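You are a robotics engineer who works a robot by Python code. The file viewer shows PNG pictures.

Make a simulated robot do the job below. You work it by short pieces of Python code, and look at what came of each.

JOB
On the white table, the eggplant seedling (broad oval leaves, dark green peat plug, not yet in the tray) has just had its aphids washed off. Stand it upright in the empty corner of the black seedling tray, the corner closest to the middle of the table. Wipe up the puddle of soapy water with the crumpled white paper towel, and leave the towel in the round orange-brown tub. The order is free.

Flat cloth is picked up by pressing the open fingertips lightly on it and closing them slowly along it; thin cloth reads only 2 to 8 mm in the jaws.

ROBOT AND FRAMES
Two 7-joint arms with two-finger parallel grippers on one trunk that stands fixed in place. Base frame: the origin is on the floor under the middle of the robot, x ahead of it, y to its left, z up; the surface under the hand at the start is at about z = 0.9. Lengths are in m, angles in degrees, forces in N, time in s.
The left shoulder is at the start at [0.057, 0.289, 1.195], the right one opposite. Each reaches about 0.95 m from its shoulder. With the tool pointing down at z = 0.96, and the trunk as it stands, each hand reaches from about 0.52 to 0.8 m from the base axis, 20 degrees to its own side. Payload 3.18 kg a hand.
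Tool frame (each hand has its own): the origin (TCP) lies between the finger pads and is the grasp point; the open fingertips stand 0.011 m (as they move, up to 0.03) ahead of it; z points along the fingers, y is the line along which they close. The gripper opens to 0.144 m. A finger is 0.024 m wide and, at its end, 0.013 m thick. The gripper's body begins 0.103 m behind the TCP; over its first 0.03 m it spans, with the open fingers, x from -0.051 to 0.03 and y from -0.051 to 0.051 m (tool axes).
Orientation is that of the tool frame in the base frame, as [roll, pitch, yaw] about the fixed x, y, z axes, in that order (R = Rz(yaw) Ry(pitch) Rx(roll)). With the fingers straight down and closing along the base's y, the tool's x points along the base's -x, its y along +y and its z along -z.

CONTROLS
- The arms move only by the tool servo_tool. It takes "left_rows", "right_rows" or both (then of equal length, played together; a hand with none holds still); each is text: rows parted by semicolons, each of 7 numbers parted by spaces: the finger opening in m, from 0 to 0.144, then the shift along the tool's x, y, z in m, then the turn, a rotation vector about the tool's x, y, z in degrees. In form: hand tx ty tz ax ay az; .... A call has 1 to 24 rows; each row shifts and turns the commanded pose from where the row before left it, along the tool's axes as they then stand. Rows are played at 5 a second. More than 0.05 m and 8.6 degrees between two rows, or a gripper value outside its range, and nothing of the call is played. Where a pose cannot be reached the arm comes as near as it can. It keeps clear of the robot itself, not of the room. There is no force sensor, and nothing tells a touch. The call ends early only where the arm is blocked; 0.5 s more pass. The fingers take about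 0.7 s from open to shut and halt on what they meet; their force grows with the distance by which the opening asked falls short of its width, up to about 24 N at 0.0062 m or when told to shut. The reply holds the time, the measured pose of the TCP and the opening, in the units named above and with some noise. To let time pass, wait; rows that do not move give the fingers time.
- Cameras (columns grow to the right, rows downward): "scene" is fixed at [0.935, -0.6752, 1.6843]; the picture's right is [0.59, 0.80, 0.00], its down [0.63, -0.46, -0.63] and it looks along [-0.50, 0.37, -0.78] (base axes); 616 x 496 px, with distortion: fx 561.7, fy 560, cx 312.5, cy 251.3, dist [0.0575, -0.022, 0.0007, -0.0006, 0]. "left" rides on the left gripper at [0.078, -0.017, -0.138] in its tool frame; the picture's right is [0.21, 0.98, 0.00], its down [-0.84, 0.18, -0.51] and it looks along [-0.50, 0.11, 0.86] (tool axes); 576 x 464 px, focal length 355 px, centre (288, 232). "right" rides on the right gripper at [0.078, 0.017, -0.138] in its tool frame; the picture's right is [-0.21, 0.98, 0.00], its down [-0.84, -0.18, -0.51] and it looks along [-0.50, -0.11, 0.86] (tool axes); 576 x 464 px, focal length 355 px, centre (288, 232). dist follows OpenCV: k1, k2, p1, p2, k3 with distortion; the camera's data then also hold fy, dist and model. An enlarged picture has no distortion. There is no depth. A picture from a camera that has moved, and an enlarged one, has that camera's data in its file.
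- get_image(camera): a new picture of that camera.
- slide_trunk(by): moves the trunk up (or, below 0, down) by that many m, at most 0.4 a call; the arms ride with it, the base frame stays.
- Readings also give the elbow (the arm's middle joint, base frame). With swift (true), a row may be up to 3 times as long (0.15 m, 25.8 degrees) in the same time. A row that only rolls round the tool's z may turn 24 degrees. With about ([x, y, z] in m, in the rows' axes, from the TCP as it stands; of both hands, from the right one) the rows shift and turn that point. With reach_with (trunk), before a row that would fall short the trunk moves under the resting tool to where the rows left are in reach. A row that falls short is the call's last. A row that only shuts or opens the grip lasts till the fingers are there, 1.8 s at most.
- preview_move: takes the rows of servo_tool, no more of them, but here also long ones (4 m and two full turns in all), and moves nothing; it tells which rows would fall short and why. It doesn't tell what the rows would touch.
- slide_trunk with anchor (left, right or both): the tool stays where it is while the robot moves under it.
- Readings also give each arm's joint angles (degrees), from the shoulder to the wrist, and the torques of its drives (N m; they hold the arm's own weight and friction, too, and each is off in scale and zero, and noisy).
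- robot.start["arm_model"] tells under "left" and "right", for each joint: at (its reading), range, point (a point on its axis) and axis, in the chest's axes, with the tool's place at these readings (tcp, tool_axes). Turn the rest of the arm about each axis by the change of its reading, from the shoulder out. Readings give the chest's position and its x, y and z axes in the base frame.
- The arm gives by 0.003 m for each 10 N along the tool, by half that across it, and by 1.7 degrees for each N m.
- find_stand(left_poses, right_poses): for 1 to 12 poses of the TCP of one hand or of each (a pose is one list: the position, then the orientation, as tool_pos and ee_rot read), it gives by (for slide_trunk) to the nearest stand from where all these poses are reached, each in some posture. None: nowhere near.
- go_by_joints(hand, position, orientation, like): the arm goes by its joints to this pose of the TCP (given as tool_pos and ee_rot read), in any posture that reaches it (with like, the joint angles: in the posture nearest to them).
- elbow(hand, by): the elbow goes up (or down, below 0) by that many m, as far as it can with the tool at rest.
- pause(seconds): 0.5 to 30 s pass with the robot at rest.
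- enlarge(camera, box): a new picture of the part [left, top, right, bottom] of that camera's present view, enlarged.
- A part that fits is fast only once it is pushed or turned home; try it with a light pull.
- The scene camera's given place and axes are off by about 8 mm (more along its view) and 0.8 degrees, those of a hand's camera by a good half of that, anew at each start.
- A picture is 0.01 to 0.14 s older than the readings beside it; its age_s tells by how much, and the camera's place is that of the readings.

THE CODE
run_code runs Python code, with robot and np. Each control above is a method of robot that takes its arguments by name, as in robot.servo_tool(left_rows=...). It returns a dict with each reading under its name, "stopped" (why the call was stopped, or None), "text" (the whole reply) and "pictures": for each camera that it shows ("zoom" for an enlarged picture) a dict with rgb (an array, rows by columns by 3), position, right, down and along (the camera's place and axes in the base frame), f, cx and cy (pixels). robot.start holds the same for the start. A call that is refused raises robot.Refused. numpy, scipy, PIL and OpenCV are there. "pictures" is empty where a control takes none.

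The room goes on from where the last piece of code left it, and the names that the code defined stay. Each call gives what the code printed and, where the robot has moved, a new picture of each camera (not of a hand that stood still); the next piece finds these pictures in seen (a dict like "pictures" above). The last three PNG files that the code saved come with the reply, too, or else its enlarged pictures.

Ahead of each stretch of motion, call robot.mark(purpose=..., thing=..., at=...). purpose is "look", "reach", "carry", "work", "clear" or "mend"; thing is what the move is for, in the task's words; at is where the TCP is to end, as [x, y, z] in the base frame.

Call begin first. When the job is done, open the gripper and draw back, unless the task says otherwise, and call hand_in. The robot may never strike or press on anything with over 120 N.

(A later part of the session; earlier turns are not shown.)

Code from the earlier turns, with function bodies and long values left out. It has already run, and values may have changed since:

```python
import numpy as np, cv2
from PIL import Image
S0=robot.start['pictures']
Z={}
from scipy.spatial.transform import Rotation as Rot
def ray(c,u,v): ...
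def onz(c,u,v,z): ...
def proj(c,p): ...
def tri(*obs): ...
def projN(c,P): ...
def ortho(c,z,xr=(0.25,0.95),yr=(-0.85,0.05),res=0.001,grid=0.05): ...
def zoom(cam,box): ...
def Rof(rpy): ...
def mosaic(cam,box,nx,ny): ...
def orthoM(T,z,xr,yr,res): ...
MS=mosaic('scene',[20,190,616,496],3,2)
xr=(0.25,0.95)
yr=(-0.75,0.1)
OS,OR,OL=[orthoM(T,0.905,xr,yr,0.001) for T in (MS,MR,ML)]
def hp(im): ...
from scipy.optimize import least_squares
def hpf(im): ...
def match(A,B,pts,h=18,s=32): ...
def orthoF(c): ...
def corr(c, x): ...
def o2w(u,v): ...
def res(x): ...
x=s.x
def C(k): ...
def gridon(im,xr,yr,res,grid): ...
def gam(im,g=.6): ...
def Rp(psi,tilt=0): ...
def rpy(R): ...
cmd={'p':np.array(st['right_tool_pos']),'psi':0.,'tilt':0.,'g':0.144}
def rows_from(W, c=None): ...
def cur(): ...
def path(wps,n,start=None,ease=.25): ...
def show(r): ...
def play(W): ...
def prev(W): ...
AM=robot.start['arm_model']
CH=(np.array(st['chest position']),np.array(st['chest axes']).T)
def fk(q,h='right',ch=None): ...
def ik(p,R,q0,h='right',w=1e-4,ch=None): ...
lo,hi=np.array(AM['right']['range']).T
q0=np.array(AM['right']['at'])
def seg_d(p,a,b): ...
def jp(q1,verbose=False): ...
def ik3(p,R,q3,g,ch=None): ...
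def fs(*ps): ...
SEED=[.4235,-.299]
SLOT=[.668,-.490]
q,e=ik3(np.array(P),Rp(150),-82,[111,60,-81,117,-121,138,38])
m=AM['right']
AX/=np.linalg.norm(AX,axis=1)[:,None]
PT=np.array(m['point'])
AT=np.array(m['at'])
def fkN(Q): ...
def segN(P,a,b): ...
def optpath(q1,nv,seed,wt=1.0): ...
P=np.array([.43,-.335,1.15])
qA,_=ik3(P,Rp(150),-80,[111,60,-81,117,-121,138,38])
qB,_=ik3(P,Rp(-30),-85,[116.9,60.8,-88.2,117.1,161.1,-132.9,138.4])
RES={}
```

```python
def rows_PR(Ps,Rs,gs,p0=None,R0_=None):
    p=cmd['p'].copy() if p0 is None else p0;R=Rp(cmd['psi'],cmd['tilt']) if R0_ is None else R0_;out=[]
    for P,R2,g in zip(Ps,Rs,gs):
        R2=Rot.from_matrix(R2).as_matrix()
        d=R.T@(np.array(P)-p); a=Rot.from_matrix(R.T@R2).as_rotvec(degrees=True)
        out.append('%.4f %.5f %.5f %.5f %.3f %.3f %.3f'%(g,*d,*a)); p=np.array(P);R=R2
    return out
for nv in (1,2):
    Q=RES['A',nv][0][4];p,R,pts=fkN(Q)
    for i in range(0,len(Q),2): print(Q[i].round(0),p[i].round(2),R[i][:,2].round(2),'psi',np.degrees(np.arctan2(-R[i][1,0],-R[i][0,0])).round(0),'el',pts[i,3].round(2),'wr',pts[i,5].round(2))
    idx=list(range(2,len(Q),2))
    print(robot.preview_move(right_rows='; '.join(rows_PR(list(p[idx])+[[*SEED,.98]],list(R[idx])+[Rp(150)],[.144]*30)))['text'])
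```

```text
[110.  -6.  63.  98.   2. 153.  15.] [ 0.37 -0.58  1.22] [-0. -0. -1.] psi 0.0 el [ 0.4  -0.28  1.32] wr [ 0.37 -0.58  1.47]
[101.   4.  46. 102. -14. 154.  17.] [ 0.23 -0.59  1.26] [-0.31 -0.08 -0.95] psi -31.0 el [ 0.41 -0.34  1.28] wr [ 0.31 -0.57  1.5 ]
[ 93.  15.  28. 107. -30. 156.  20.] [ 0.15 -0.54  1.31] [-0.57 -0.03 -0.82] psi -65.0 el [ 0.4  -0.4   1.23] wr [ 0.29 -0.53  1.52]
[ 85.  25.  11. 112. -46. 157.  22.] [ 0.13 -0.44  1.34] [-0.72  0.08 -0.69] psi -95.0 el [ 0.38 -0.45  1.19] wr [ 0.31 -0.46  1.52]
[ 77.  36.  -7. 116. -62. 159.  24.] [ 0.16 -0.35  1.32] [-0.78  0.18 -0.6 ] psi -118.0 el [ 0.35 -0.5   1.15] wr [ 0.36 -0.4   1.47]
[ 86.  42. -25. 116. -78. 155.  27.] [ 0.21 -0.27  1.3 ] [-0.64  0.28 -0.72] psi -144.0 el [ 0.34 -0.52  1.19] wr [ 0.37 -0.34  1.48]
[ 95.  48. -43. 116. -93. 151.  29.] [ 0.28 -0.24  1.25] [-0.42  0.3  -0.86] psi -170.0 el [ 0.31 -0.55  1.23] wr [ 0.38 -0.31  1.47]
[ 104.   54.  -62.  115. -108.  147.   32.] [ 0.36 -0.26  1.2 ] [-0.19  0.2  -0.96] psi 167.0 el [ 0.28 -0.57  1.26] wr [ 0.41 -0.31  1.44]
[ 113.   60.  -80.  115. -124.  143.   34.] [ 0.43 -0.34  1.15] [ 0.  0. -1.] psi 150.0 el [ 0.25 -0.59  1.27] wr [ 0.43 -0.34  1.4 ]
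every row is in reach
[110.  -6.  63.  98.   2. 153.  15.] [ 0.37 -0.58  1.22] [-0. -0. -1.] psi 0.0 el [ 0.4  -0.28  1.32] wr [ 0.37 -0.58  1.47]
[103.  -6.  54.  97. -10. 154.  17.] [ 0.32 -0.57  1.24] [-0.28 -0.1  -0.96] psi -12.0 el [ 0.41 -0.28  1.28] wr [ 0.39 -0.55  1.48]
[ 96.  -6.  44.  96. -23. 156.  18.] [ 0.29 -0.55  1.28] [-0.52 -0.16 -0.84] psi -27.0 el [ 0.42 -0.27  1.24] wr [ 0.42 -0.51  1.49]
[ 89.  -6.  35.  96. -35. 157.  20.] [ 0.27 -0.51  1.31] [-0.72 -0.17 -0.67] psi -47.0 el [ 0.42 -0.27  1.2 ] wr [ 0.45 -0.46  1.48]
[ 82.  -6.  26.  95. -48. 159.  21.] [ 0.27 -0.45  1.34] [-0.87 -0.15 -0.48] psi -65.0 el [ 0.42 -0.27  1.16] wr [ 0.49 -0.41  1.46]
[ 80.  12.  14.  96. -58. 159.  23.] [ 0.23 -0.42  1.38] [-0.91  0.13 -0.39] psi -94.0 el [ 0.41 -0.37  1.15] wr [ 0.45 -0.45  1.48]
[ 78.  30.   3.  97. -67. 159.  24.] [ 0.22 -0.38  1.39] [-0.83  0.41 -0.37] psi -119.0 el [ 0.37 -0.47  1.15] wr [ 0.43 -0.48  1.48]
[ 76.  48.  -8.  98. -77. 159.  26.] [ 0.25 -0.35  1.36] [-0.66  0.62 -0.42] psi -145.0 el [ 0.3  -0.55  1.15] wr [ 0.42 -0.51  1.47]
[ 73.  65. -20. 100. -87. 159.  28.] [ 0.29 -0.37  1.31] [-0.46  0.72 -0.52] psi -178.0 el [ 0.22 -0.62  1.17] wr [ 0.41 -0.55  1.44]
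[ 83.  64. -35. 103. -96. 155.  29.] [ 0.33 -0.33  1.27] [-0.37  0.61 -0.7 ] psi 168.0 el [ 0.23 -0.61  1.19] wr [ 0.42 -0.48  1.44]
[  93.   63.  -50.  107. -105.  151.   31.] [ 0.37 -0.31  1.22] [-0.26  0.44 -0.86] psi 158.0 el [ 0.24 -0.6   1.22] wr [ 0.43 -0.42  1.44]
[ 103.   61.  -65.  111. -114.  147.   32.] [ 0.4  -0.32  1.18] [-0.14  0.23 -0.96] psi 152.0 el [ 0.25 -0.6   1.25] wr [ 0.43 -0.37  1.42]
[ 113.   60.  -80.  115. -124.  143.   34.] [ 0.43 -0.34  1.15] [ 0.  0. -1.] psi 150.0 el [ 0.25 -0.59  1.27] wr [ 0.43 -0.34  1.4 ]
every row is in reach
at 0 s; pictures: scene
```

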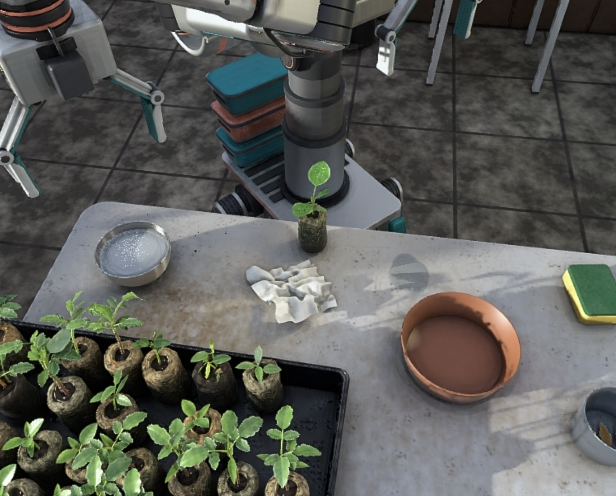

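```python
from scipy.special import comb
P1=np.array([.424,-.312,1.105])
q1,_=ik3(P1,Rp(155),-82,[111,60,-81,117,-121,138,38]);print(q1)
def bez(K,T):
    n=len(K)-1;return sum(comb(n,i)*((T**i)*(1-T)**(n-i))[:,None]*K[i] for i in range(n+1))
T=np.linspace(0,1,41);nv=4
def fB(x):
    Q=bez(np.vstack([q0,x.reshape(nv,7),q1]),T);p,R,pts=fkN(Q);body=np.stack([p,p-.12*R[:,:,2],pts[:,5],pts[:,3],(pts[:,3]+pts[:,5])/2],1)
    dR=Rot.from_matrix(R[:-1].transpose(0,2,1)@R[1:]).as_rotvec()
    return np.r_[np.diff(Q,axis=0).ravel()*.001,np.diff(p,axis=0).ravel(),.33*dR.ravel(),5*np.maximum(0,1.10-p[:,2]),5*np.maximum(0,1.16-pts[:,3,2]),
      5*np.maximum(0,.29-segN(body,[.03,0,.9],[.05,0,1.6])).ravel(),5*np.maximum(0,.22-segN(body[:,:3],[.056,-.29,1.2],[.056,-.2,1.2])).ravel(),
      5*np.maximum(0,.21-segN(body,[.41,-.1,1.2],[.41,-.08,1.45])).ravel(),.05*np.maximum(0,Q[:,5]-154),.05*np.maximum(0,-12-Q[:,1])]
xi=RES['A',2][0][4][[5,10,15,20]].ravel()
s=least_squares(fB,xi,x_scale=30,max_nfev=80)
Qf=bez(np.vstack([q0,s.x.reshape(nv,7),q1]),np.linspace(0,1,201));pf,Rf,ptf=fkN(Qf)
dl=np.linalg.norm(np.diff(pf,axis=0),axis=1);dr=np.degrees(Rot.from_matrix(Rf[:-1].transpose(0,2,1)@Rf[1:]).magnitude())
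print('len',dl.sum(),'rot',dr.sum())
for i in range(0,201,20): print(Qf[i].round(0),pf[i].round(3),Rf[i][:,2].round(2),'psi',np.degrees(np.arctan2(-Rf[i][1,0],-Rf[i][0,0])).round(0),'el',ptf[i,3].round(2),'wr',ptf[i,5].round(2))
idx=list(range(20,201,20))
W=[[*SEED,.98,150],[*SEED,1.07,150],[*SLOT,1.07,220],[*SLOT,.985,220],[*SLOT,1.1,220],[.48,-.38,1.05,190],[.48,-.38,.93,190],[.57,-.206,.96,190],[.57,-.206,.93,190],[.6,-.22,1.03,190],[.725,-.261,1.03,190],[.725,-.261,.96,190]]
print(robot.preview_move(right_rows='; '.join(rows_PR(list(pf[idx])+[w[:3] for w in W],list(Rf[idx])+[Rp(w[3]) for w in W],[.1]*30)))['text'])
```

```text
[ 108.9164   59.8203  -82.      120.5998 -119.1295  132.3857   40.359 ]
len 0.8063508959208886 rot 228.4050907695666
[110.  -6.  63.  98.   2. 153.  15.] [ 0.371 -0.577  1.219] [-0. -0. -1.] psi 0.0 el [ 0.4  -0.28  1.32] wr [ 0.37 -0.58  1.47]
[108.   0.  55.  96. -11. 154.  18.] [ 0.286 -0.601  1.25 ] [-0.22 -0.02 -0.98] psi -18.0 el [ 0.4  -0.32  1.31] wr [ 0.34 -0.6   1.49]
[103.  -1.  47.  99. -25. 154.  26.] [ 0.232 -0.557  1.284] [-0.46 -0.02 -0.89] psi -40.0 el [ 0.41 -0.31  1.28] wr [ 0.35 -0.55  1.51]
[ 95.   1.  36. 103. -39. 154.  28.] [ 0.187 -0.499  1.319] [-0.66  0.06 -0.75] psi -64.0 el [ 0.42 -0.32  1.24] wr [ 0.35 -0.51  1.51]
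[ 88.  11.  23. 105. -52. 154.  21.] [ 0.16  -0.436  1.355] [-0.76  0.22 -0.62] psi -87.0 el [ 0.41 -0.37  1.2 ] wr [ 0.35 -0.49  1.51]
[ 83.  28.   8. 107. -64. 154.  10.] [ 0.169 -0.369  1.373] [-0.72  0.42 -0.55] psi -110.0 el [ 0.38 -0.46  1.18] wr [ 0.35 -0.47  1.51]
[ 82.  47.  -9. 108. -75. 153.  -0.] [ 0.213 -0.321  1.353] [-0.56  0.56 -0.6 ] psi -130.0 el [ 0.31 -0.55  1.18] wr [ 0.35 -0.46  1.5 ]
[ 86.  62. -27. 111. -86. 151.  -4.] [ 0.268 -0.31   1.299] [-0.37  0.57 -0.73] psi -149.0 el [ 0.24 -0.6   1.2 ] wr [ 0.36 -0.45  1.48]
[ 94.  69. -45. 115. -96. 146.   2.] [ 0.317 -0.318  1.233] [-0.21  0.45 -0.87] psi -168.0 el [ 0.21 -0.62  1.22] wr [ 0.37 -0.43  1.45]
[ 104.   66.  -64.  120. -107.  139.   20.] [ 0.367 -0.313  1.172] [-0.07  0.24 -0.97] psi 174.0 el [ 0.22 -0.61  1.24] wr [ 0.38 -0.37  1.42]
[ 109.   60.  -82.  121. -119.  132.   40.] [ 0.424 -0.312  1.105] [ 0.  0. -1.] psi 155.0 el [ 0.26 -0.59  1.26] wr [ 0.42 -0.31  1.36]
every row is in reach
at 0 s; pictures: scene
```

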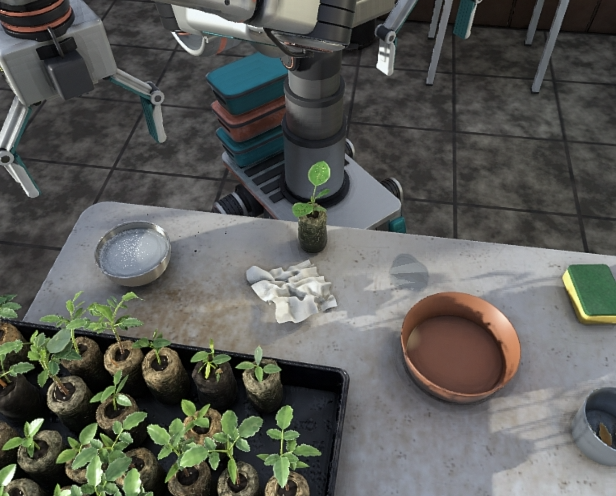

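```python
sm=np.r_[0,np.cumsum(np.maximum(dr/8.6,dl/.04))];sm/=sm[-1]
v=np.array([.4,.75]+[1]*19+[.85,.6,.3]);u=np.cumsum(v)/v.sum()
tt=np.interp(u,sm,np.linspace(0,1,201))
Qs=bez(np.vstack([q0,s.x.reshape(nv,7),q1]),tt);ps,Rs,_=fkN(Qs);ps[-1]=P1;Rs[-1]=Rp(155)
rows=rows_PR(ps,Rs,np.linspace(.141,.095,24))
A=np.array([[float(a) for a in r_.split()] for r_ in rows]);print(np.linalg.norm(A[:,1:4],axis=1).max(),np.linalg.norm(A[:,4:],axis=1).max())
pv=robot.preview_move(right_rows='; '.join(rows))['text'];print(pv)
if 'every row is in reach' in pv:
    robot.mark(purpose='reach',thing='eggplant seedling',at=[*SEED,.985])
    r=robot.servo_tool(right_rows='; '.join(rows),swift=True);print(r['text'])
    cmd.update(p=P1.copy(),psi=155.,tilt=0.,g=.095)
```

```text
0.03752731538492995 10.530942502929165
every row is in reach
time_s: 6.1
left_tool_pos: [0.4115, -0.0783, 1.198]
left_ee_rot: [-179.9, 0.0, -180.0]
left_finger_gap: 0.1441
left_joint angles: [120.1, -1.3, -81.8, 82.3, -106.0, 124.6, -135.3]
left_joint torques: [25.0, 4.17, 6.54, -3.99, 0.09, 0.01, -0.21]
left_elbow: [0.3753, 0.2473, 1.3748]
right_tool_pos: [0.4235, -0.3141, 1.1062]
right_ee_rot: [179.8, 0.2, -25.1]
right_finger_gap: 0.0952
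right_joint angles: [95.7, 58.3, -66.7, 120.5, -132.0, 145.9, 32.4]
right_joint torques: [14.46, -1.49, 8.23, -1.3, -0.13, -0.02, 0.08]
right_elbow: [0.2688, -0.5826, 1.2254]
right joints allow a turn about the tool's z of: [150.0, -210.0]
trunk travel left (down, up): [-0.275, 0.094]
chest position: [0.036, -0.0009, 1.1977]
chest axes: [[0.9995, 0.0, -0.0301], [0.0, 1.0, 0.0001], [0.0301, -0.0001, 0.9995]]
at 6 s; pictures: scene, right
```

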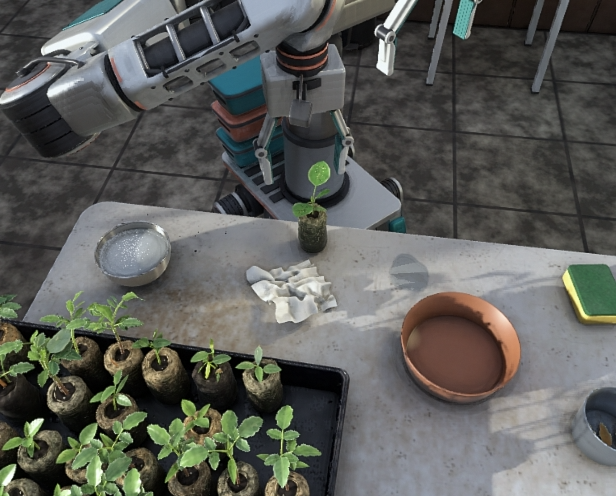

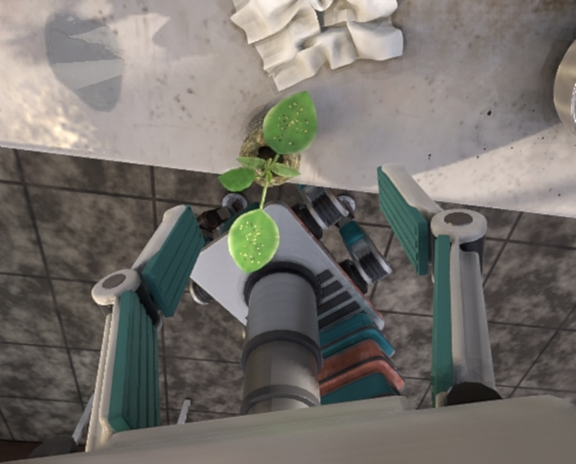

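```python
r1=r;S1=dict(seen)
Z['r3']=zoom('right',[190,70,350,280]);Z['sf2']=zoom('scene',[240,120,370,260]);Z['r4']=zoom('right',[0,0,420,130])
for k,P_ in (('plugtop',[.4233,-.2985,.9839]),('node',[.4239,-.2995,1.0105]),('leaf1',[.4557,-.3541,1.0422]),('small',[.4491,-.2846,1.0506]),('top',[.3791,-.2445,1.0379])):
    print(k,proj(C('r3'),P_))
print('corner B',proj(C('r4'),[.4496,-.3269,.9085]),'corner A',proj(C('r4'),[.4109,-.4276,.9147]))
p=np.array(r['right_tool_pos']);R=Rof(r['right_ee_rot'])
for zt in (.011,.02,.03): print(zt,[proj(C('sf2'),p+R@np.array([.012,sy*.0476,zt])).round(0) for sy in(1,-1)])
```

```text
plugtop [283.8088 203.8174]
node [281.4768 229.2987]
leaf1 [367.6094  52.7436]
small [171.6269 246.1545]
top [233.543 455.343]
corner B [381.3265 126.8752] corner A [549.9434  76.5146]
0.011 [array([197., 206.]), array([425., 174.])]
0.02 [array([199., 222.]), array([424., 190.])]
0.03 [array([200., 239.]), array([423., 207.])]
at 6 s; pictures: 083_zoom.png, 084_zoom.png, 085_zoom.png
```

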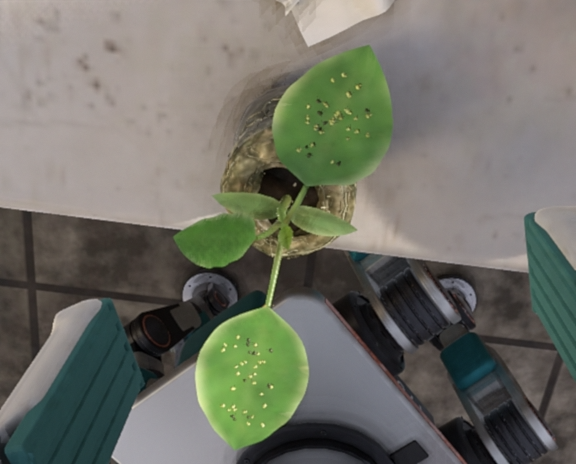

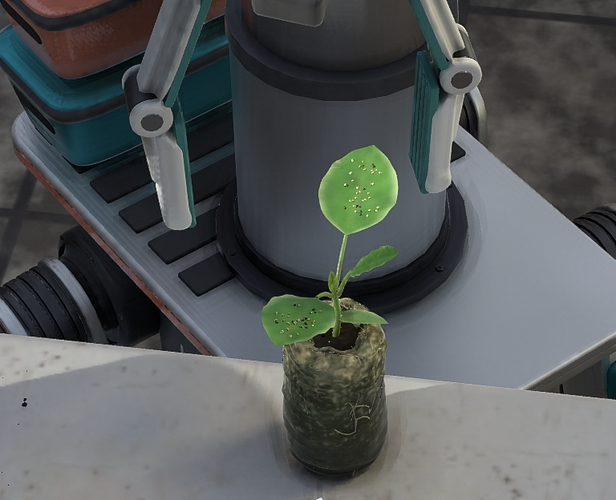

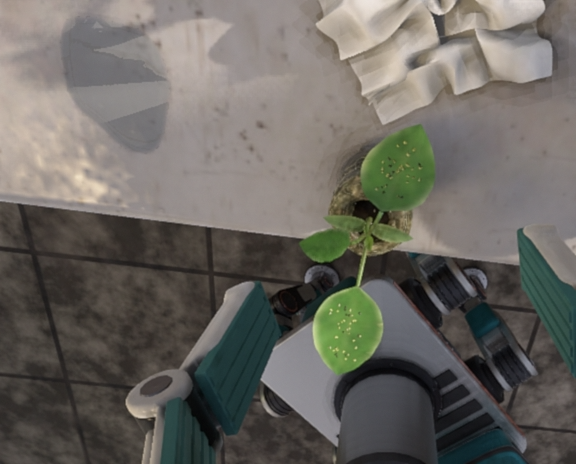

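```python
MR1=mosaic('right',[0,0,576,220],2,1)
OR1=orthoM(MR1,0.905,xr,yr,0.001)
m1=match(OS,OR1,[(570,643),(510,645),(345,455),(370,480),(380,400),(350,400),(300,470),(480,600),(440,600),(560,560),(545,640),(260,430),(590,570),(420,580)],h=14,s=20)
print(m1)
TM1=[(proj(S0['scene'],o2w(u,v)),proj(S1['right'],o2w(u+du,v+dv))) for u,v,du,dv,q in m1 if q>.65 and abs(du-10)<8 and abs(dv+3)<8]
PTS=[[('ss',218,294),('r1',474,307),('r3',370,46)],[('ss',380,168),('l1',24,232),('r3',174,238)],[('ss',348,28),('l1',134,52),('r3',237,450)],[('ss',366,265),('l1',102,187),('r3',214,196)],
     [('s1',305,299),('r1',368,186),('r4',383,125)],[('s1',149,328),('r1',158,153),('r4',553,77)]]
KN={'s':'scene','r':'right','l':'left'}
def res2(x):
    X={'scene':x[:6],'right':x[6:12],'left':x[12:18]};r=list(res(x))
    for a,b in TM1: r+=list((onz(corr(S0['scene'],X['scene']),*a,x[18])-onz(corr(S1['right'],X['right']),*b,x[18]))[:2]/.0007)
    for ob in PTS:
        cs=[(corr(Z[k],X[KN[k[0]]]),u,v) for k,u,v in ob];P,_=tri(*cs)
        for c,u,v in cs: r+=list((proj(c,P)-[u,v])/2.5)
    return np.array(r)
s2=least_squares(res2,x,x_scale=.01);x=s2.x;print(x,len(TM1));print(res2(x).round(1))
CX={'scene':x[:6].copy(),'right':x[6:12].copy(),'left':x[12:18].copy()};ZT=x[18]
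for ob in PTS: print(tri(*[(C(k),u,v) for k,u,v in ob]))
print('node',tri((C('ss'),298,228),(C('l1'),39,138),(C('r3'),283,220)))
print('tray corner',tri((C('s2'),445,150),(C('r2'),419,158)));print('neighbor stem',tri((C('s2'),186,150),(C('r2'),238,158)))
def drawcyl(c,xy,rad,zs,col=(255,0,0)):
    im=c['rgb'].copy();a=np.linspace(0,2*np.pi,60)
    for z in zs:
        u,v=projN(c,np.stack([xy[0]+rad*np.cos(a),xy[1]+rad*np.sin(a),0*a+z],1));cv2.polylines(im,[np.stack([u,v],1).round().astype('i4')],True,col,1)
    return im[:464]
Image.fromarray(np.vstack([np.hstack([drawcyl(C(k),[.4245,-.300],.0235,[ZT+.006,ZT+.04,ZT+.072])[:,:576] for k in kk]) for kk in (('ss','r3'),('r1','l1'))])).save('cyl.png')
```

```text
[[570.     643.      -1.0712  -8.3429   0.9026]
 [510.     645.       1.0717  -8.8244   0.5276]
 [345.     455.       6.4082  -1.8864   0.9593]
 [370.     480.       5.6477  -2.8552   0.8591]
 [380.     400.       4.1173   0.5477   0.5106]
 [350.     400.       5.8768   0.4421   0.9641]
 [300.     470.       8.0262  -2.295    0.8741]
 [480.     600.       1.2727  -6.6025   0.5626]
 [440.     600.       3.6405  -6.9583   0.5444]
 [560.     560.      -7.2922  16.9594   0.2697]
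 [545.     640.      -0.5344  -8.3498   0.5028]
 [260.     430.      11.0725   0.0684   0.4454]
 [590.     570.      -2.5533  -5.3421   0.4859]
 [420.     580.       4.392   -5.7487   0.9158]]
[-0.0037 -0.0028  0.0197 -0.0094  0.0004  0.0033  0.0023 -0.0015 -0.0021 -0.0009 -0.0022  0.0025  0.0019 -0.0002  0.0067 -0.0029  0.0085 -0.001   0.904
  0.0084  0.0122  0.0716] 5
[-0.8  0.3  0.1  0.3  0.5  0.4 -0.7  0.5  0.8 -1.1 -0.6 -0.4  0.4  0.3  0.1 -0.3 -0.1 -0.2  0.2 -1.1  0.3  0.2  0.2  0.3 -0.2  0.7  0.4  0.5 -0.  -0.6 -0.1
  0.4  0.   0.4 -0.9 -0.6 -0.3 -0.2  0.6 -0.2 -0.1  0.   0.4  0.5  0.   0.   0.3 -0.5 -0.1 -0.3  0.4 -0.2  0.1 -0.3  0.2 -0.1  0.1 -0.3 -0.7 -0.6  2.2 -1.
  0.   0.3  0.8 -0.5 -0.7 -0.1 -0.4  0.4  0.6 -0.1  2.2 -0.5  1.4 -0.2 -1.3  0.3 -0.4 -0.2  0.  -0.5 -0.   0.6 -0.2  0.2  0.  -0.1  0.1  0.2 -0.  -0.3  0.2
  0.1  0.5  0.1  0.5 -0.2  0.1  0.   0.7 -0.4  0.3  0.1  0.1 -0.3  0.3 -0.1 -0.   0.  -0.  -0.1 -0.1  0.  -0.  -0.1 -0.  -0.  -0.  -0.1 -0.4 -0.1 -0.5 -0.3
 -0.7]
(array([ 0.4561, -0.3552,  1.0422]), array([0.0002, 0.0003, 0.0003]))
(array([ 0.4499, -0.2862,  1.0506]), array([0.0004, 0.0002, 0.0005]))
(array([ 0.3798, -0.246 ,  1.0378]), array([0.0004, 0.0001, 0.0004]))
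(array([ 0.4428, -0.2854,  0.9982]), array([0.0001, 0.    , 0.0001]))
(array([ 0.4499, -0.328 ,  0.9087]), array([0.0001, 0.0001, 0.0001]))
(array([ 0.4105, -0.4285,  0.9151]), array([0.0006, 0.0006, 0.001 ]))
node (array([ 0.425 , -0.3011,  1.0105]), array([0.0006, 0.0007, 0.0009]))
tray corner (array([ 0.6661, -0.4241,  0.9561]), array([0.0011, 0.0011]))
neighbor stem (array([ 0.611 , -0.5281,  0.994 ]), array([0.0005, 0.0005]))
at 6 s; pictures: cyl.png
```

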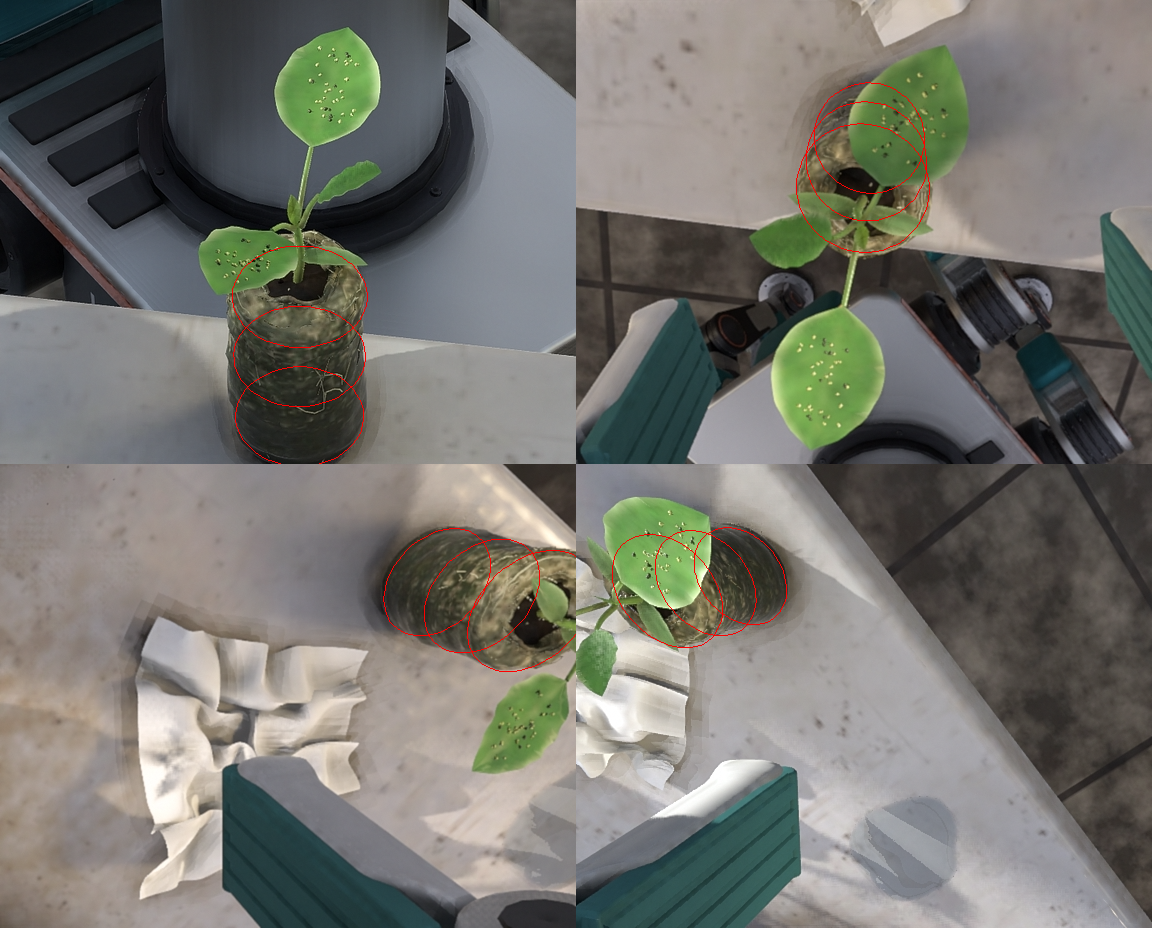

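```python
SEED=[.4238,-.3003]
robot.mark(purpose='reach',thing='eggplant seedling',at=[*SEED,.980])
W=list(path([[SEED[0],SEED[1]-.001,1.06,151,0,.09],[*SEED,1.03,150,0,.085],[*SEED,.980,150,0,.075]],9))
W+=[[*SEED,.980,150,0,g] for g in (.064,.054,.048,.043)]
r=play(np.array(W))
Z['sg2']=zoom('scene',[255,150,375,265])
```

```text
t 9.7 stopped None [0.4254, -0.3004, 0.9808] [-179.9, 0.1, -29.8] gap 0.0463 
 q [75.8, 58.8, -65.0, 126.6, -137.2, 130.8, 48.4] tq [15.31, 2.43, 8.11, 1.42, -0.22, 0.23, 0.01] elbow [0.266, -0.5846, 1.1508] chest [0.0359, -0.0007, 1.1977]
 aim [  0.4238  -0.3003   0.98   150.       0.       0.043 ]
at 10 s; pictures: scene, right, 089_zoom.png
```

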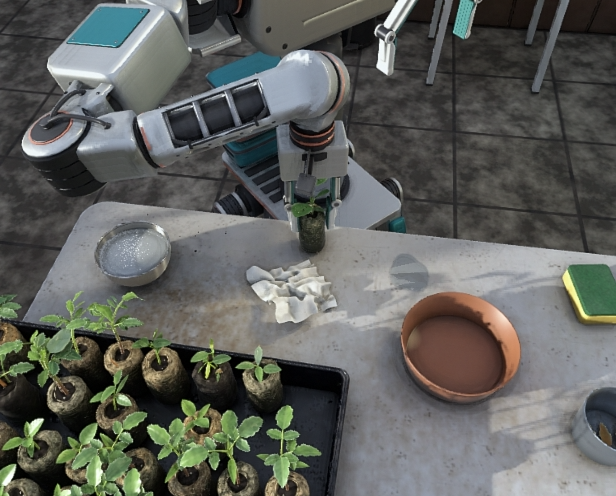

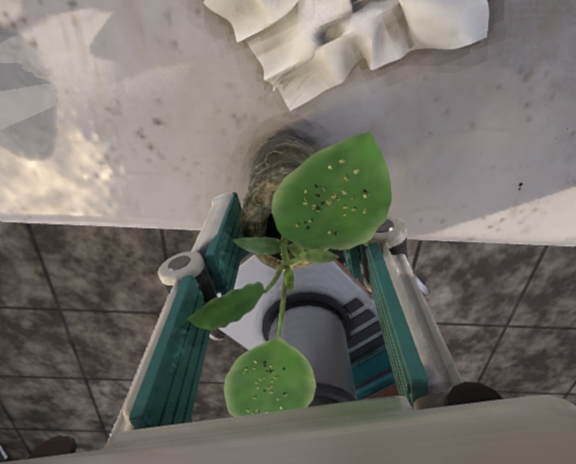

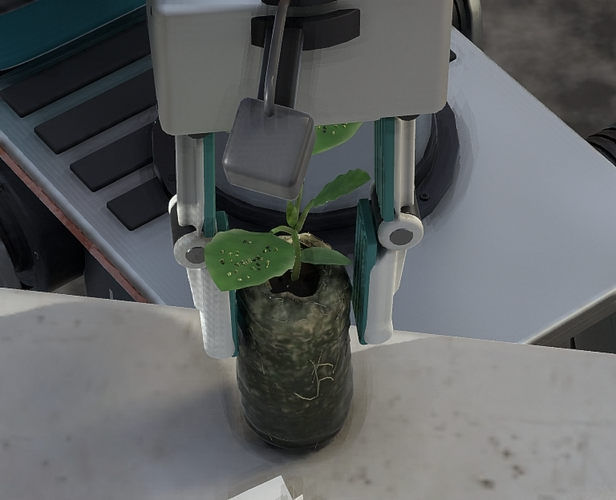

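```python
S2=dict(seen);r2=r
SLOT=[.668,-.491]
W=path([[SEED[0]+.002,SEED[1]-.001,1.02,151,0,.043],[.47,-.325,1.07,163,0,.043],[.60,-.405,1.08,198,0,.043],[.660,-.477,1.068,217,0,.043],[*SLOT,1.045,220,0,.043]],20)
A=np.array([[float(a) for a in r_.split()] for r_ in rows_from(W)]);print(np.linalg.norm(A[:,1:4],axis=1).max(),np.linalg.norm(A[:,4:],axis=1).max())
pv=robot.preview_move(right_rows='; '.join(rows_from(W)))['text'];print(pv)
if 'every row is in reach' in pv:
    robot.mark(purpose='carry',thing='eggplant seedling',at=[*SLOT,.983])
    r=play(W);Z['s4']=zoom('scene',[220,290,400,470])
```

```text
0.027088008417009916 5.553
every row is in reach
t 14.2 stopped None [0.667, -0.492, 1.0456] [-179.9, 0.1, 40.0] gap 0.0428 
 q [102.6, 44.0, -93.7, 54.0, -127.4, 121.1, -71.5] tq [23.04, -2.29, 7.73, 1.31, -0.3, 0.0, 0.17] elbow [0.3335, -0.5185, 1.2483] chest [0.036, -0.0009, 1.1977]
 aim [  0.668  -0.491   1.045 220.      0.      0.043]
at 14 s; pictures: scene, right, 093_zoom.png
```

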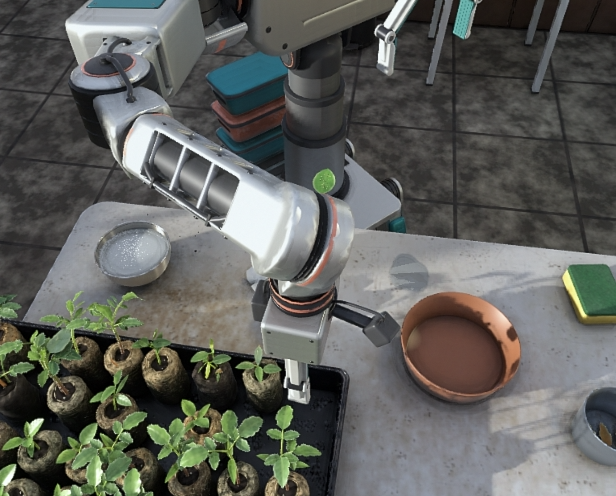

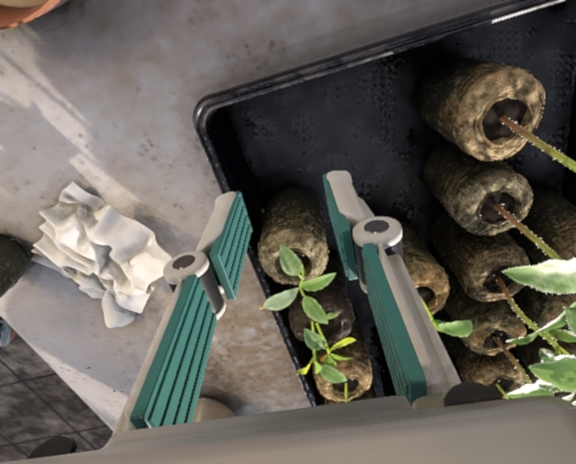

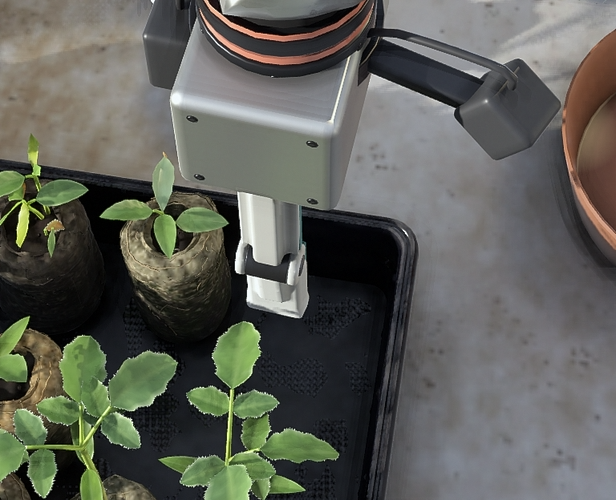

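```python
S3=dict(seen);r3=r
Z['s5']=zoom('scene',[260,155,370,260]);Z['l5']=zoom('left',[0,10,140,130]);Z['r5']=zoom('right',[0,170,180,330])
print({k:Z['sg2'][k] for k in('f','cx','cy')})
```

```text
{'f': 2440.3, 'cx': 296.9, 'cy': 440.7}
at 14 s; pictures: 095_zoom.png, 096_zoom.png, 097_zoom.png
```

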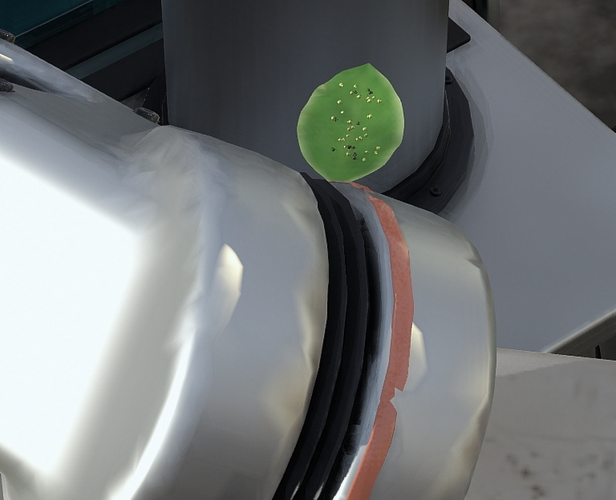

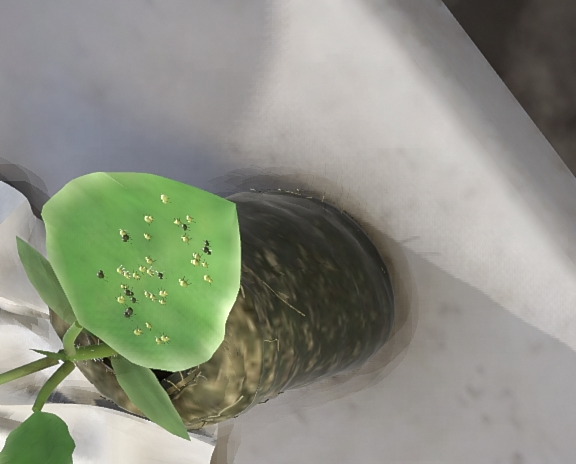

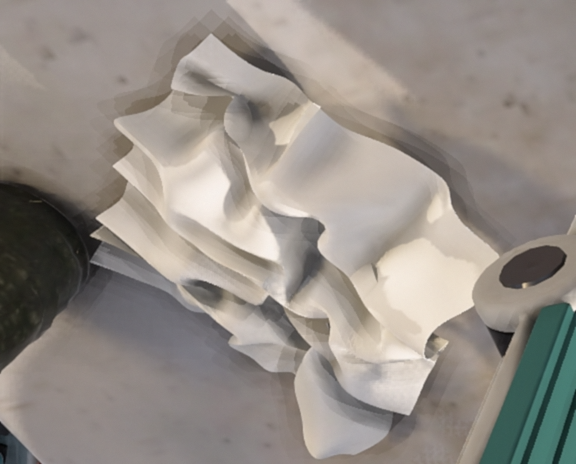

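```python
print('top leaf tip',tri((C('s5'),368,63),(C('l5'),237,203)))
print('node',onz(C('l5'),65,356,1.0105),'before',onz(C('l1'),39,138,1.0105))
print('cotyledon',onz(C('l5'),190,439,.9982),'before',onz(C('l1'),102,187,.9982))
n2=onz(C('l5'),65,356,1.0105)[:2]-onz(C('l1'),39,138,1.0105)[:2]+SEED
print(n2)
Image.fromarray(np.hstack([drawcyl(C(k),n2,.024,[ZT+.006,ZT+.04,ZT+.072])[:,:576] for k in ('l5','r5')])).save('cyl.png')
MSc=[corr(c,CX['scene']) for c in MS];MR3=[corr(c,CX['right']) for c in mosaic('right',[160,0,576,330],2,2)]
a,b=(0.56,0.80),(-0.62,-0.38)
Image.fromarray(np.vstack([np.hstack([gridon(gam(orthoM(T,z,a,b,.0005),.5),a,b,.0005,.02) for T in (MSc,MR3)]) for z in (.956,.908)])).save('t1.png')
Image.fromarray(np.hstack([cv2.resize(Z['ss']['rgb'][180:500,170:430],None,fx=2,fy=2),cv2.resize(Z['sg2']['rgb'][186:478,181:419],(520,640))])).save('cmp.png')
```

```text
top leaf tip (array([ 0.3985, -0.2512,  1.0386]), array([0.0001, 0.0001]))
node [ 0.4446 -0.3065  1.0105] before [ 0.4243 -0.3012  1.0105]
cotyledon [ 0.4623 -0.289   0.9982] before [ 0.4428 -0.2854  0.9982]
[ 0.4441 -0.3056]
at 14 s; pictures: cyl.png, t1.png, cmp.png
```

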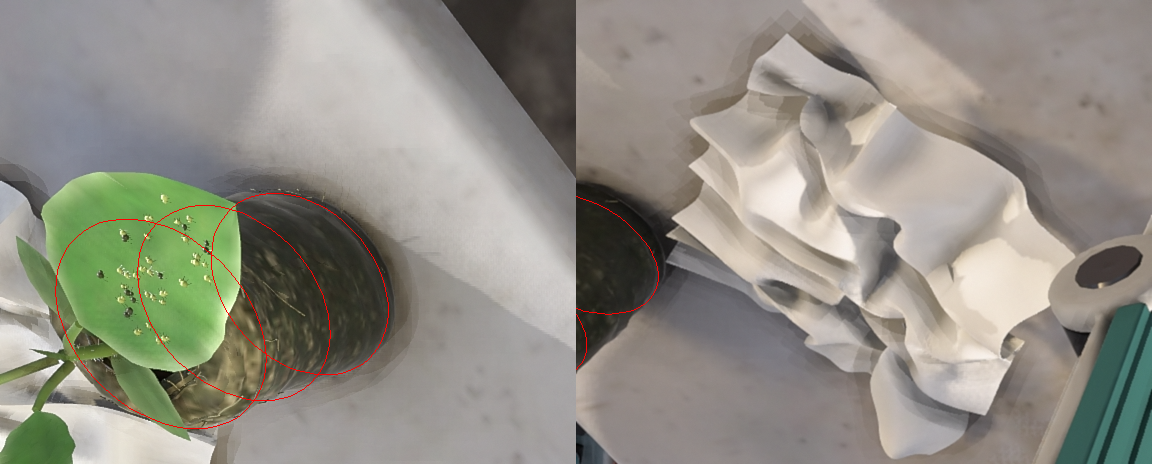

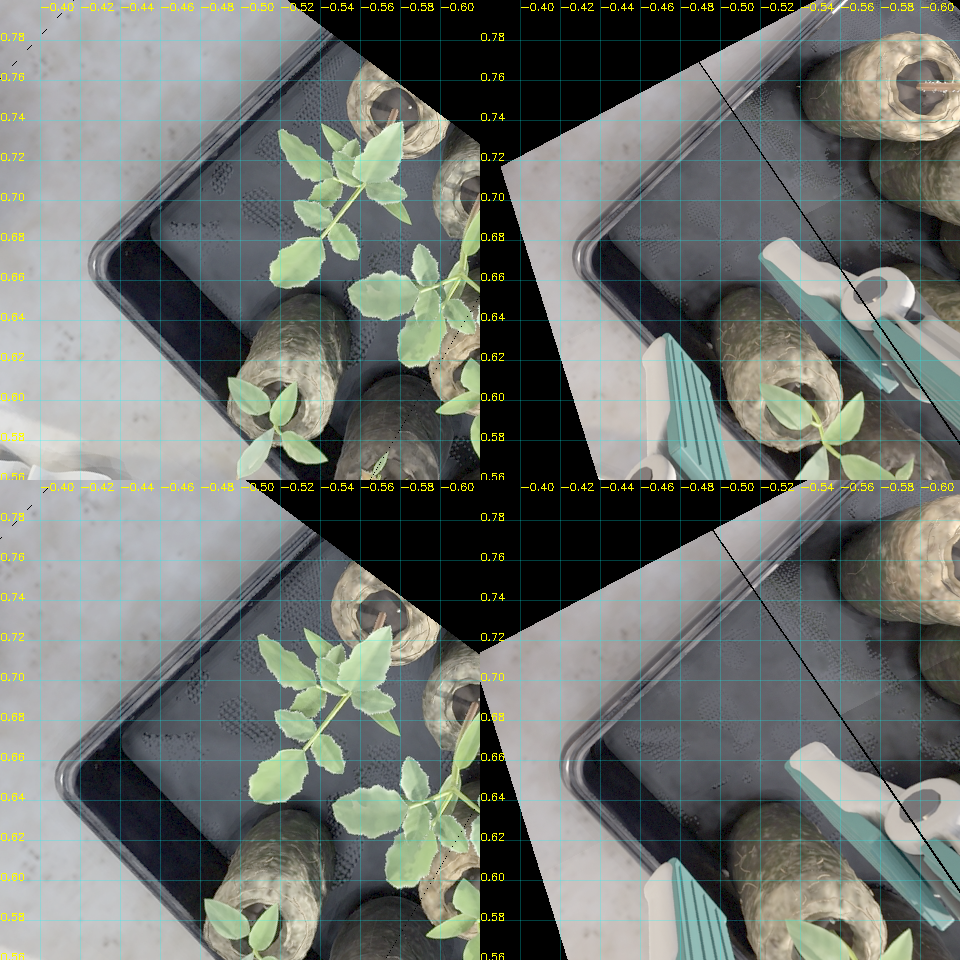

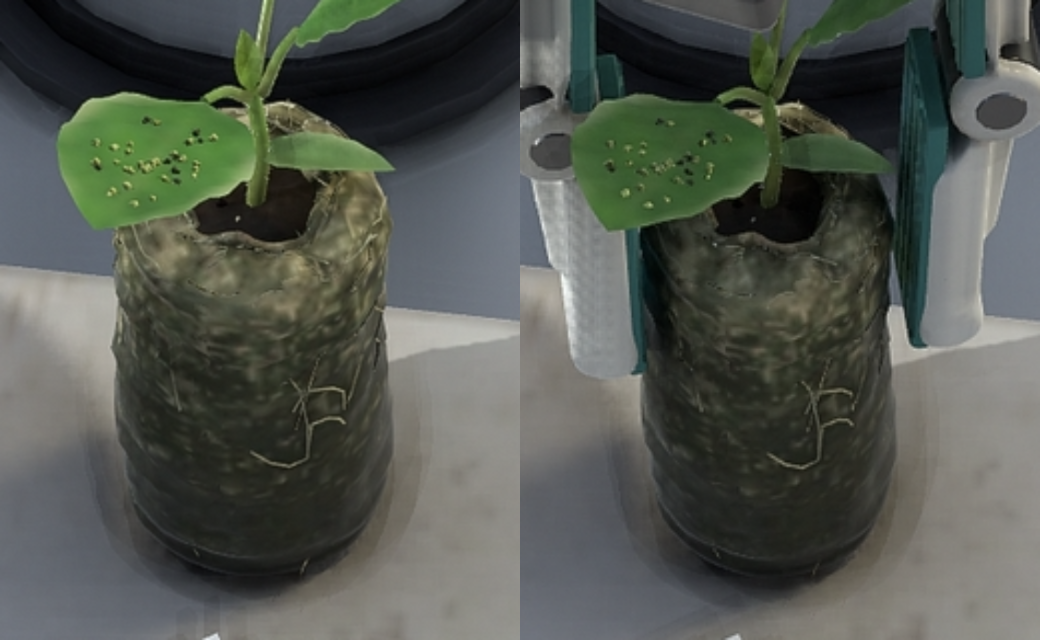

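```python
SEED=[.4441,-.3060]
W=list(path([[.645,-.465,1.075,213,0,.055],[.53,-.365,1.10,176,0,.085],[.462,-.317,1.075,157,0,.088],[SEED[0]+.001,SEED[1]-.0005,1.025,153,0,.083],[*SEED,.968,153,0,.072]],19))
A=np.array([[float(a) for a in r_.split()] for r_ in rows_from(W)]);print(np.linalg.norm(A[:,1:4],axis=1).max(),np.linalg.norm(A[:,4:],axis=1).max())
W+=[[*SEED,.968,153,0,g] for g in (.056,.046,.038,.038,.038)]
pv=robot.preview_move(right_rows='; '.join(rows_from(W)))['text'];print(pv)
if 'every row is in reach' in pv:
    robot.mark(purpose='mend',thing='eggplant seedling',at=[*SEED,.968])
    r=play(np.array(W));Z['sg3']=zoom('scene',[255,160,375,275])
    print(robot.get_image(camera='scene')['text'])
```

```text
0.032624208802666775 6.316
every row is in reach
t 19.8 stopped None [0.4437, -0.3066, 0.9686] [-179.8, 0.0, -27.0] gap 0.0457 
 q [77.2, 59.0, -67.7, 123.5, -136.6, 127.5, 44.5] tq [14.55, 3.08, 9.19, 2.24, -0.13, -0.01, 0.16] elbow [0.2676, -0.5849, 1.1515] chest [0.0372, -0.0004, 1.1939]
 aim [  0.4441  -0.306    0.968  153.       0.       0.038 ]
taken
at 20 s; pictures: scene, right, 104_zoom.png
```

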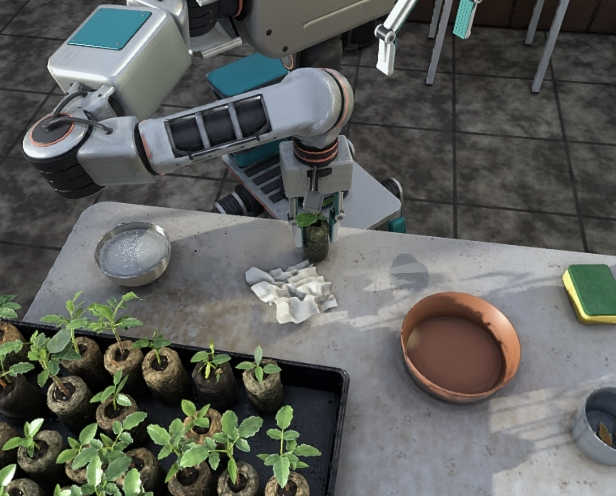

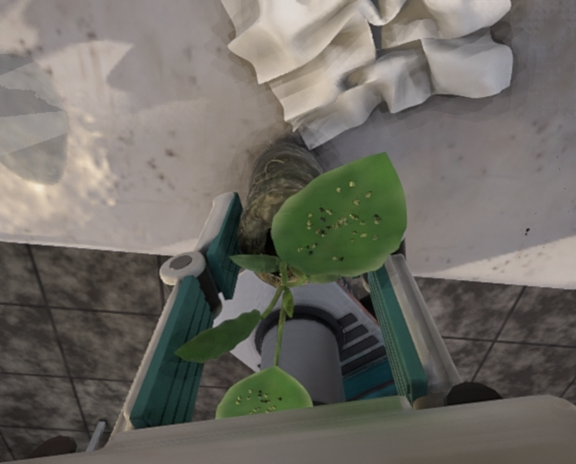

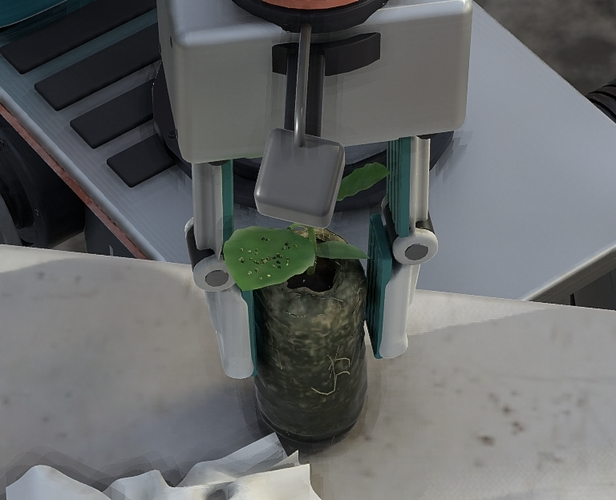

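```python
S4=dict(seen)
robot.mark(purpose='carry',thing='eggplant seedling',at=[.672,-.495,.971])
r=play(np.array([[*SEED,z,153,0,.038] for z in (.972,.980,.988,.993)]))
Z['sg4']=zoom('scene',[255,160,375,275])
```

```text
t 21.1 stopped None [0.4454, -0.3074, 0.9926] [-179.8, 0.0, -27.0] gap 0.0457 
 q [80.7, 58.8, -67.5, 122.9, -135.4, 130.5, 42.9] tq [16.48, 1.96, 9.12, 1.25, -0.09, 0.22, -0.03] elbow [0.2709, -0.586, 1.1629] chest [0.0373, -0.0004, 1.1939]
 aim [  0.4441  -0.306    0.993  153.       0.       0.038 ]
at 21 s; pictures: scene, right, 108_zoom.png
```

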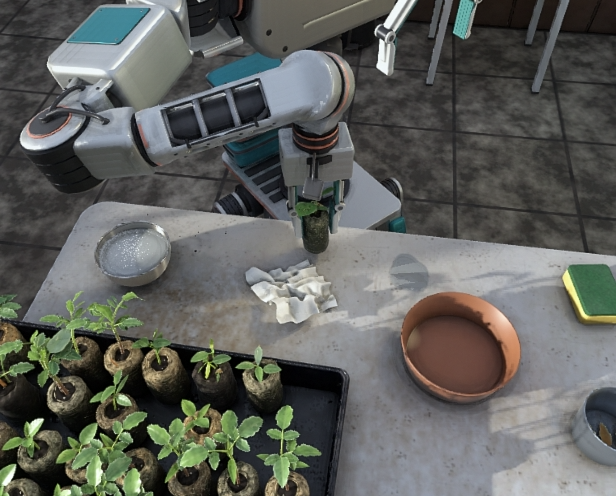

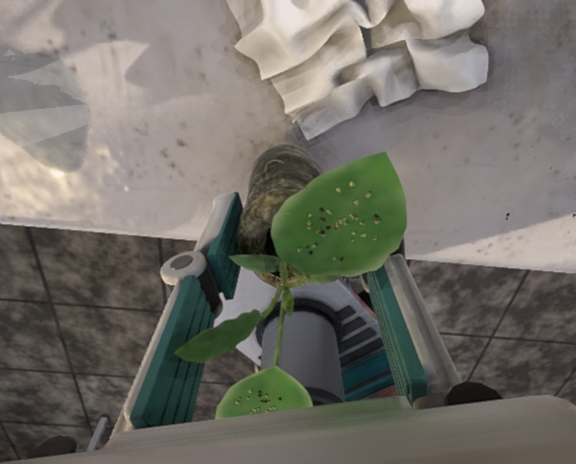

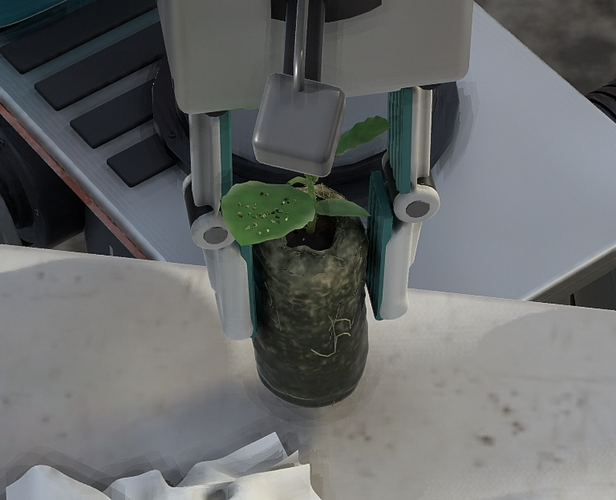

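```python
SLOT=[.672,-.494]
W=path([[SEED[0]+.008,SEED[1]-.003,1.025,156,0,.038],[.50,-.335,1.055,170,0,.038],[.61,-.412,1.065,201,0,.038],[.665,-.482,1.052,218,0,.038],[*SLOT,1.025,221,0,.038]],18)
A=np.array([[float(a) for a in r_.split()] for r_ in rows_from(W)]);print(np.linalg.norm(A[:,1:4],axis=1).max(),np.linalg.norm(A[:,4:],axis=1).max())
robot.mark(purpose='carry',thing='eggplant seedling',at=[*SLOT,.971])
r=play(W);Z['s6']=zoom('scene',[220,320,400,480])
```

```text
0.027579002882627934 5.86
t 25.6 stopped None [0.6715, -0.4933, 1.0244] [-179.9, 0.1, 41.0] gap 0.0457 
 q [101.4, 43.8, -93.6, 53.3, -126.6, 118.9, -71.8] tq [24.4, -1.99, 7.47, 1.17, -0.08, -0.08, 0.02] elbow [0.3416, -0.5165, 1.2377] chest [0.0373, -0.0005, 1.1939]
 aim [  0.672  -0.494   1.025 221.      0.      0.038]
at 26 s; pictures: scene, right, 111_zoom.png
```

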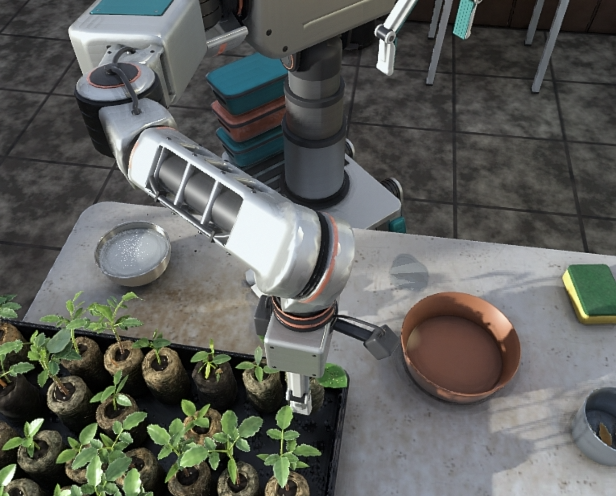

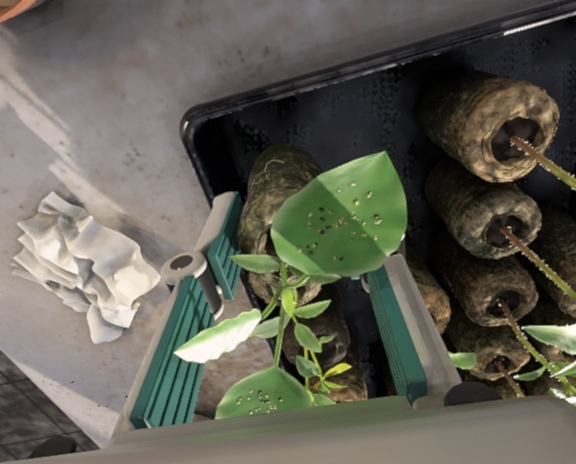

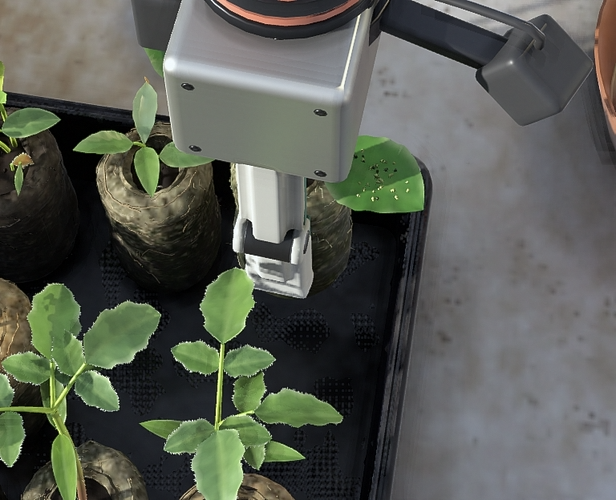

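```python
S5=dict(seen);c=corr(S5['right'],CX['right'])
MR5=[corr(c_,CX['right']) for c_ in mosaic('right',[170,40,430,260],1,1)]
a,b=(0.62,0.76),(-0.56,-0.41)
for z in (.902,.906,.910,.914):
    A_,B_=[cv2.cvtColor(gam(orthoM(T,z,a,b,.0004),.5),cv2.COLOR_RGB2GRAY).astype('f4') for T in (MSc,MR5)]
    A_,B_=[np.clip(cv2.GaussianBlur(i,(0,0),2)-cv2.GaussianBlur(i,(0,0),12),-8,8) for i in (A_,B_)]
    o=[]
    for (u_,v_) in ((140,195),(200,150),(230,195)):
        rr=cv2.matchTemplate(B_[v_-55:v_+55,u_-55:u_+55],A_[v_-30:v_+30,u_-30:u_+30],cv2.TM_CCOEFF_NORMED);_,mm,_,l=cv2.minMaxLoc(rr);o.append((round(mm,2),(l[0]-25)*.4,(l[1]-25)*.4))
    print(z,o)
ims=[]
for z in (.907,.956):
    im=gridon(gam(orthoM(MR5,z,(0.58,0.76),(-0.58,-0.40),.0004),.5),(0.58,0.76),(-0.58,-0.40),.0004,.02)
    f=lambda P:(int((-0.40-P[1])/.0004),int((0.76-P[0])/.0004))
    cv2.circle(im,f(SLOT),60,(255,0,0),1);R=Rp(221)
    for sy in (1,-1): cv2.polylines(im,[np.array([f(np.r_[SLOT,0]+R@[xx,sy*yy,0]) for xx,yy in ((.012,.030),(.012,.043),(-.012,.043),(-.012,.030))])],True,(255,255,0),1)
    ims.append(im)
Image.fromarray(np.hstack(ims)).save('t1.png')
```

```text
0.902 [(0.57, 2.4000000000000004, 4.0), (0.45, 0.4, 6.0), (0.36, 0.4, -2.4000000000000004)]
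0.906 [(0.56, 1.6, 4.0), (0.45, 10.0, -4.800000000000001), (0.37, 1.6, -2.8000000000000003)]
0.91 [(0.45, 0.4, 4.4), (0.46, -0.8, 8.4), (0.36, 10.0, 1.6)]
0.914 [(0.41, -2.4000000000000004, 6.0), (0.46, -2.0, 8.0), (0.36, 9.600000000000001, 2.4000000000000004)]
at 26 s; pictures: t1.png
```

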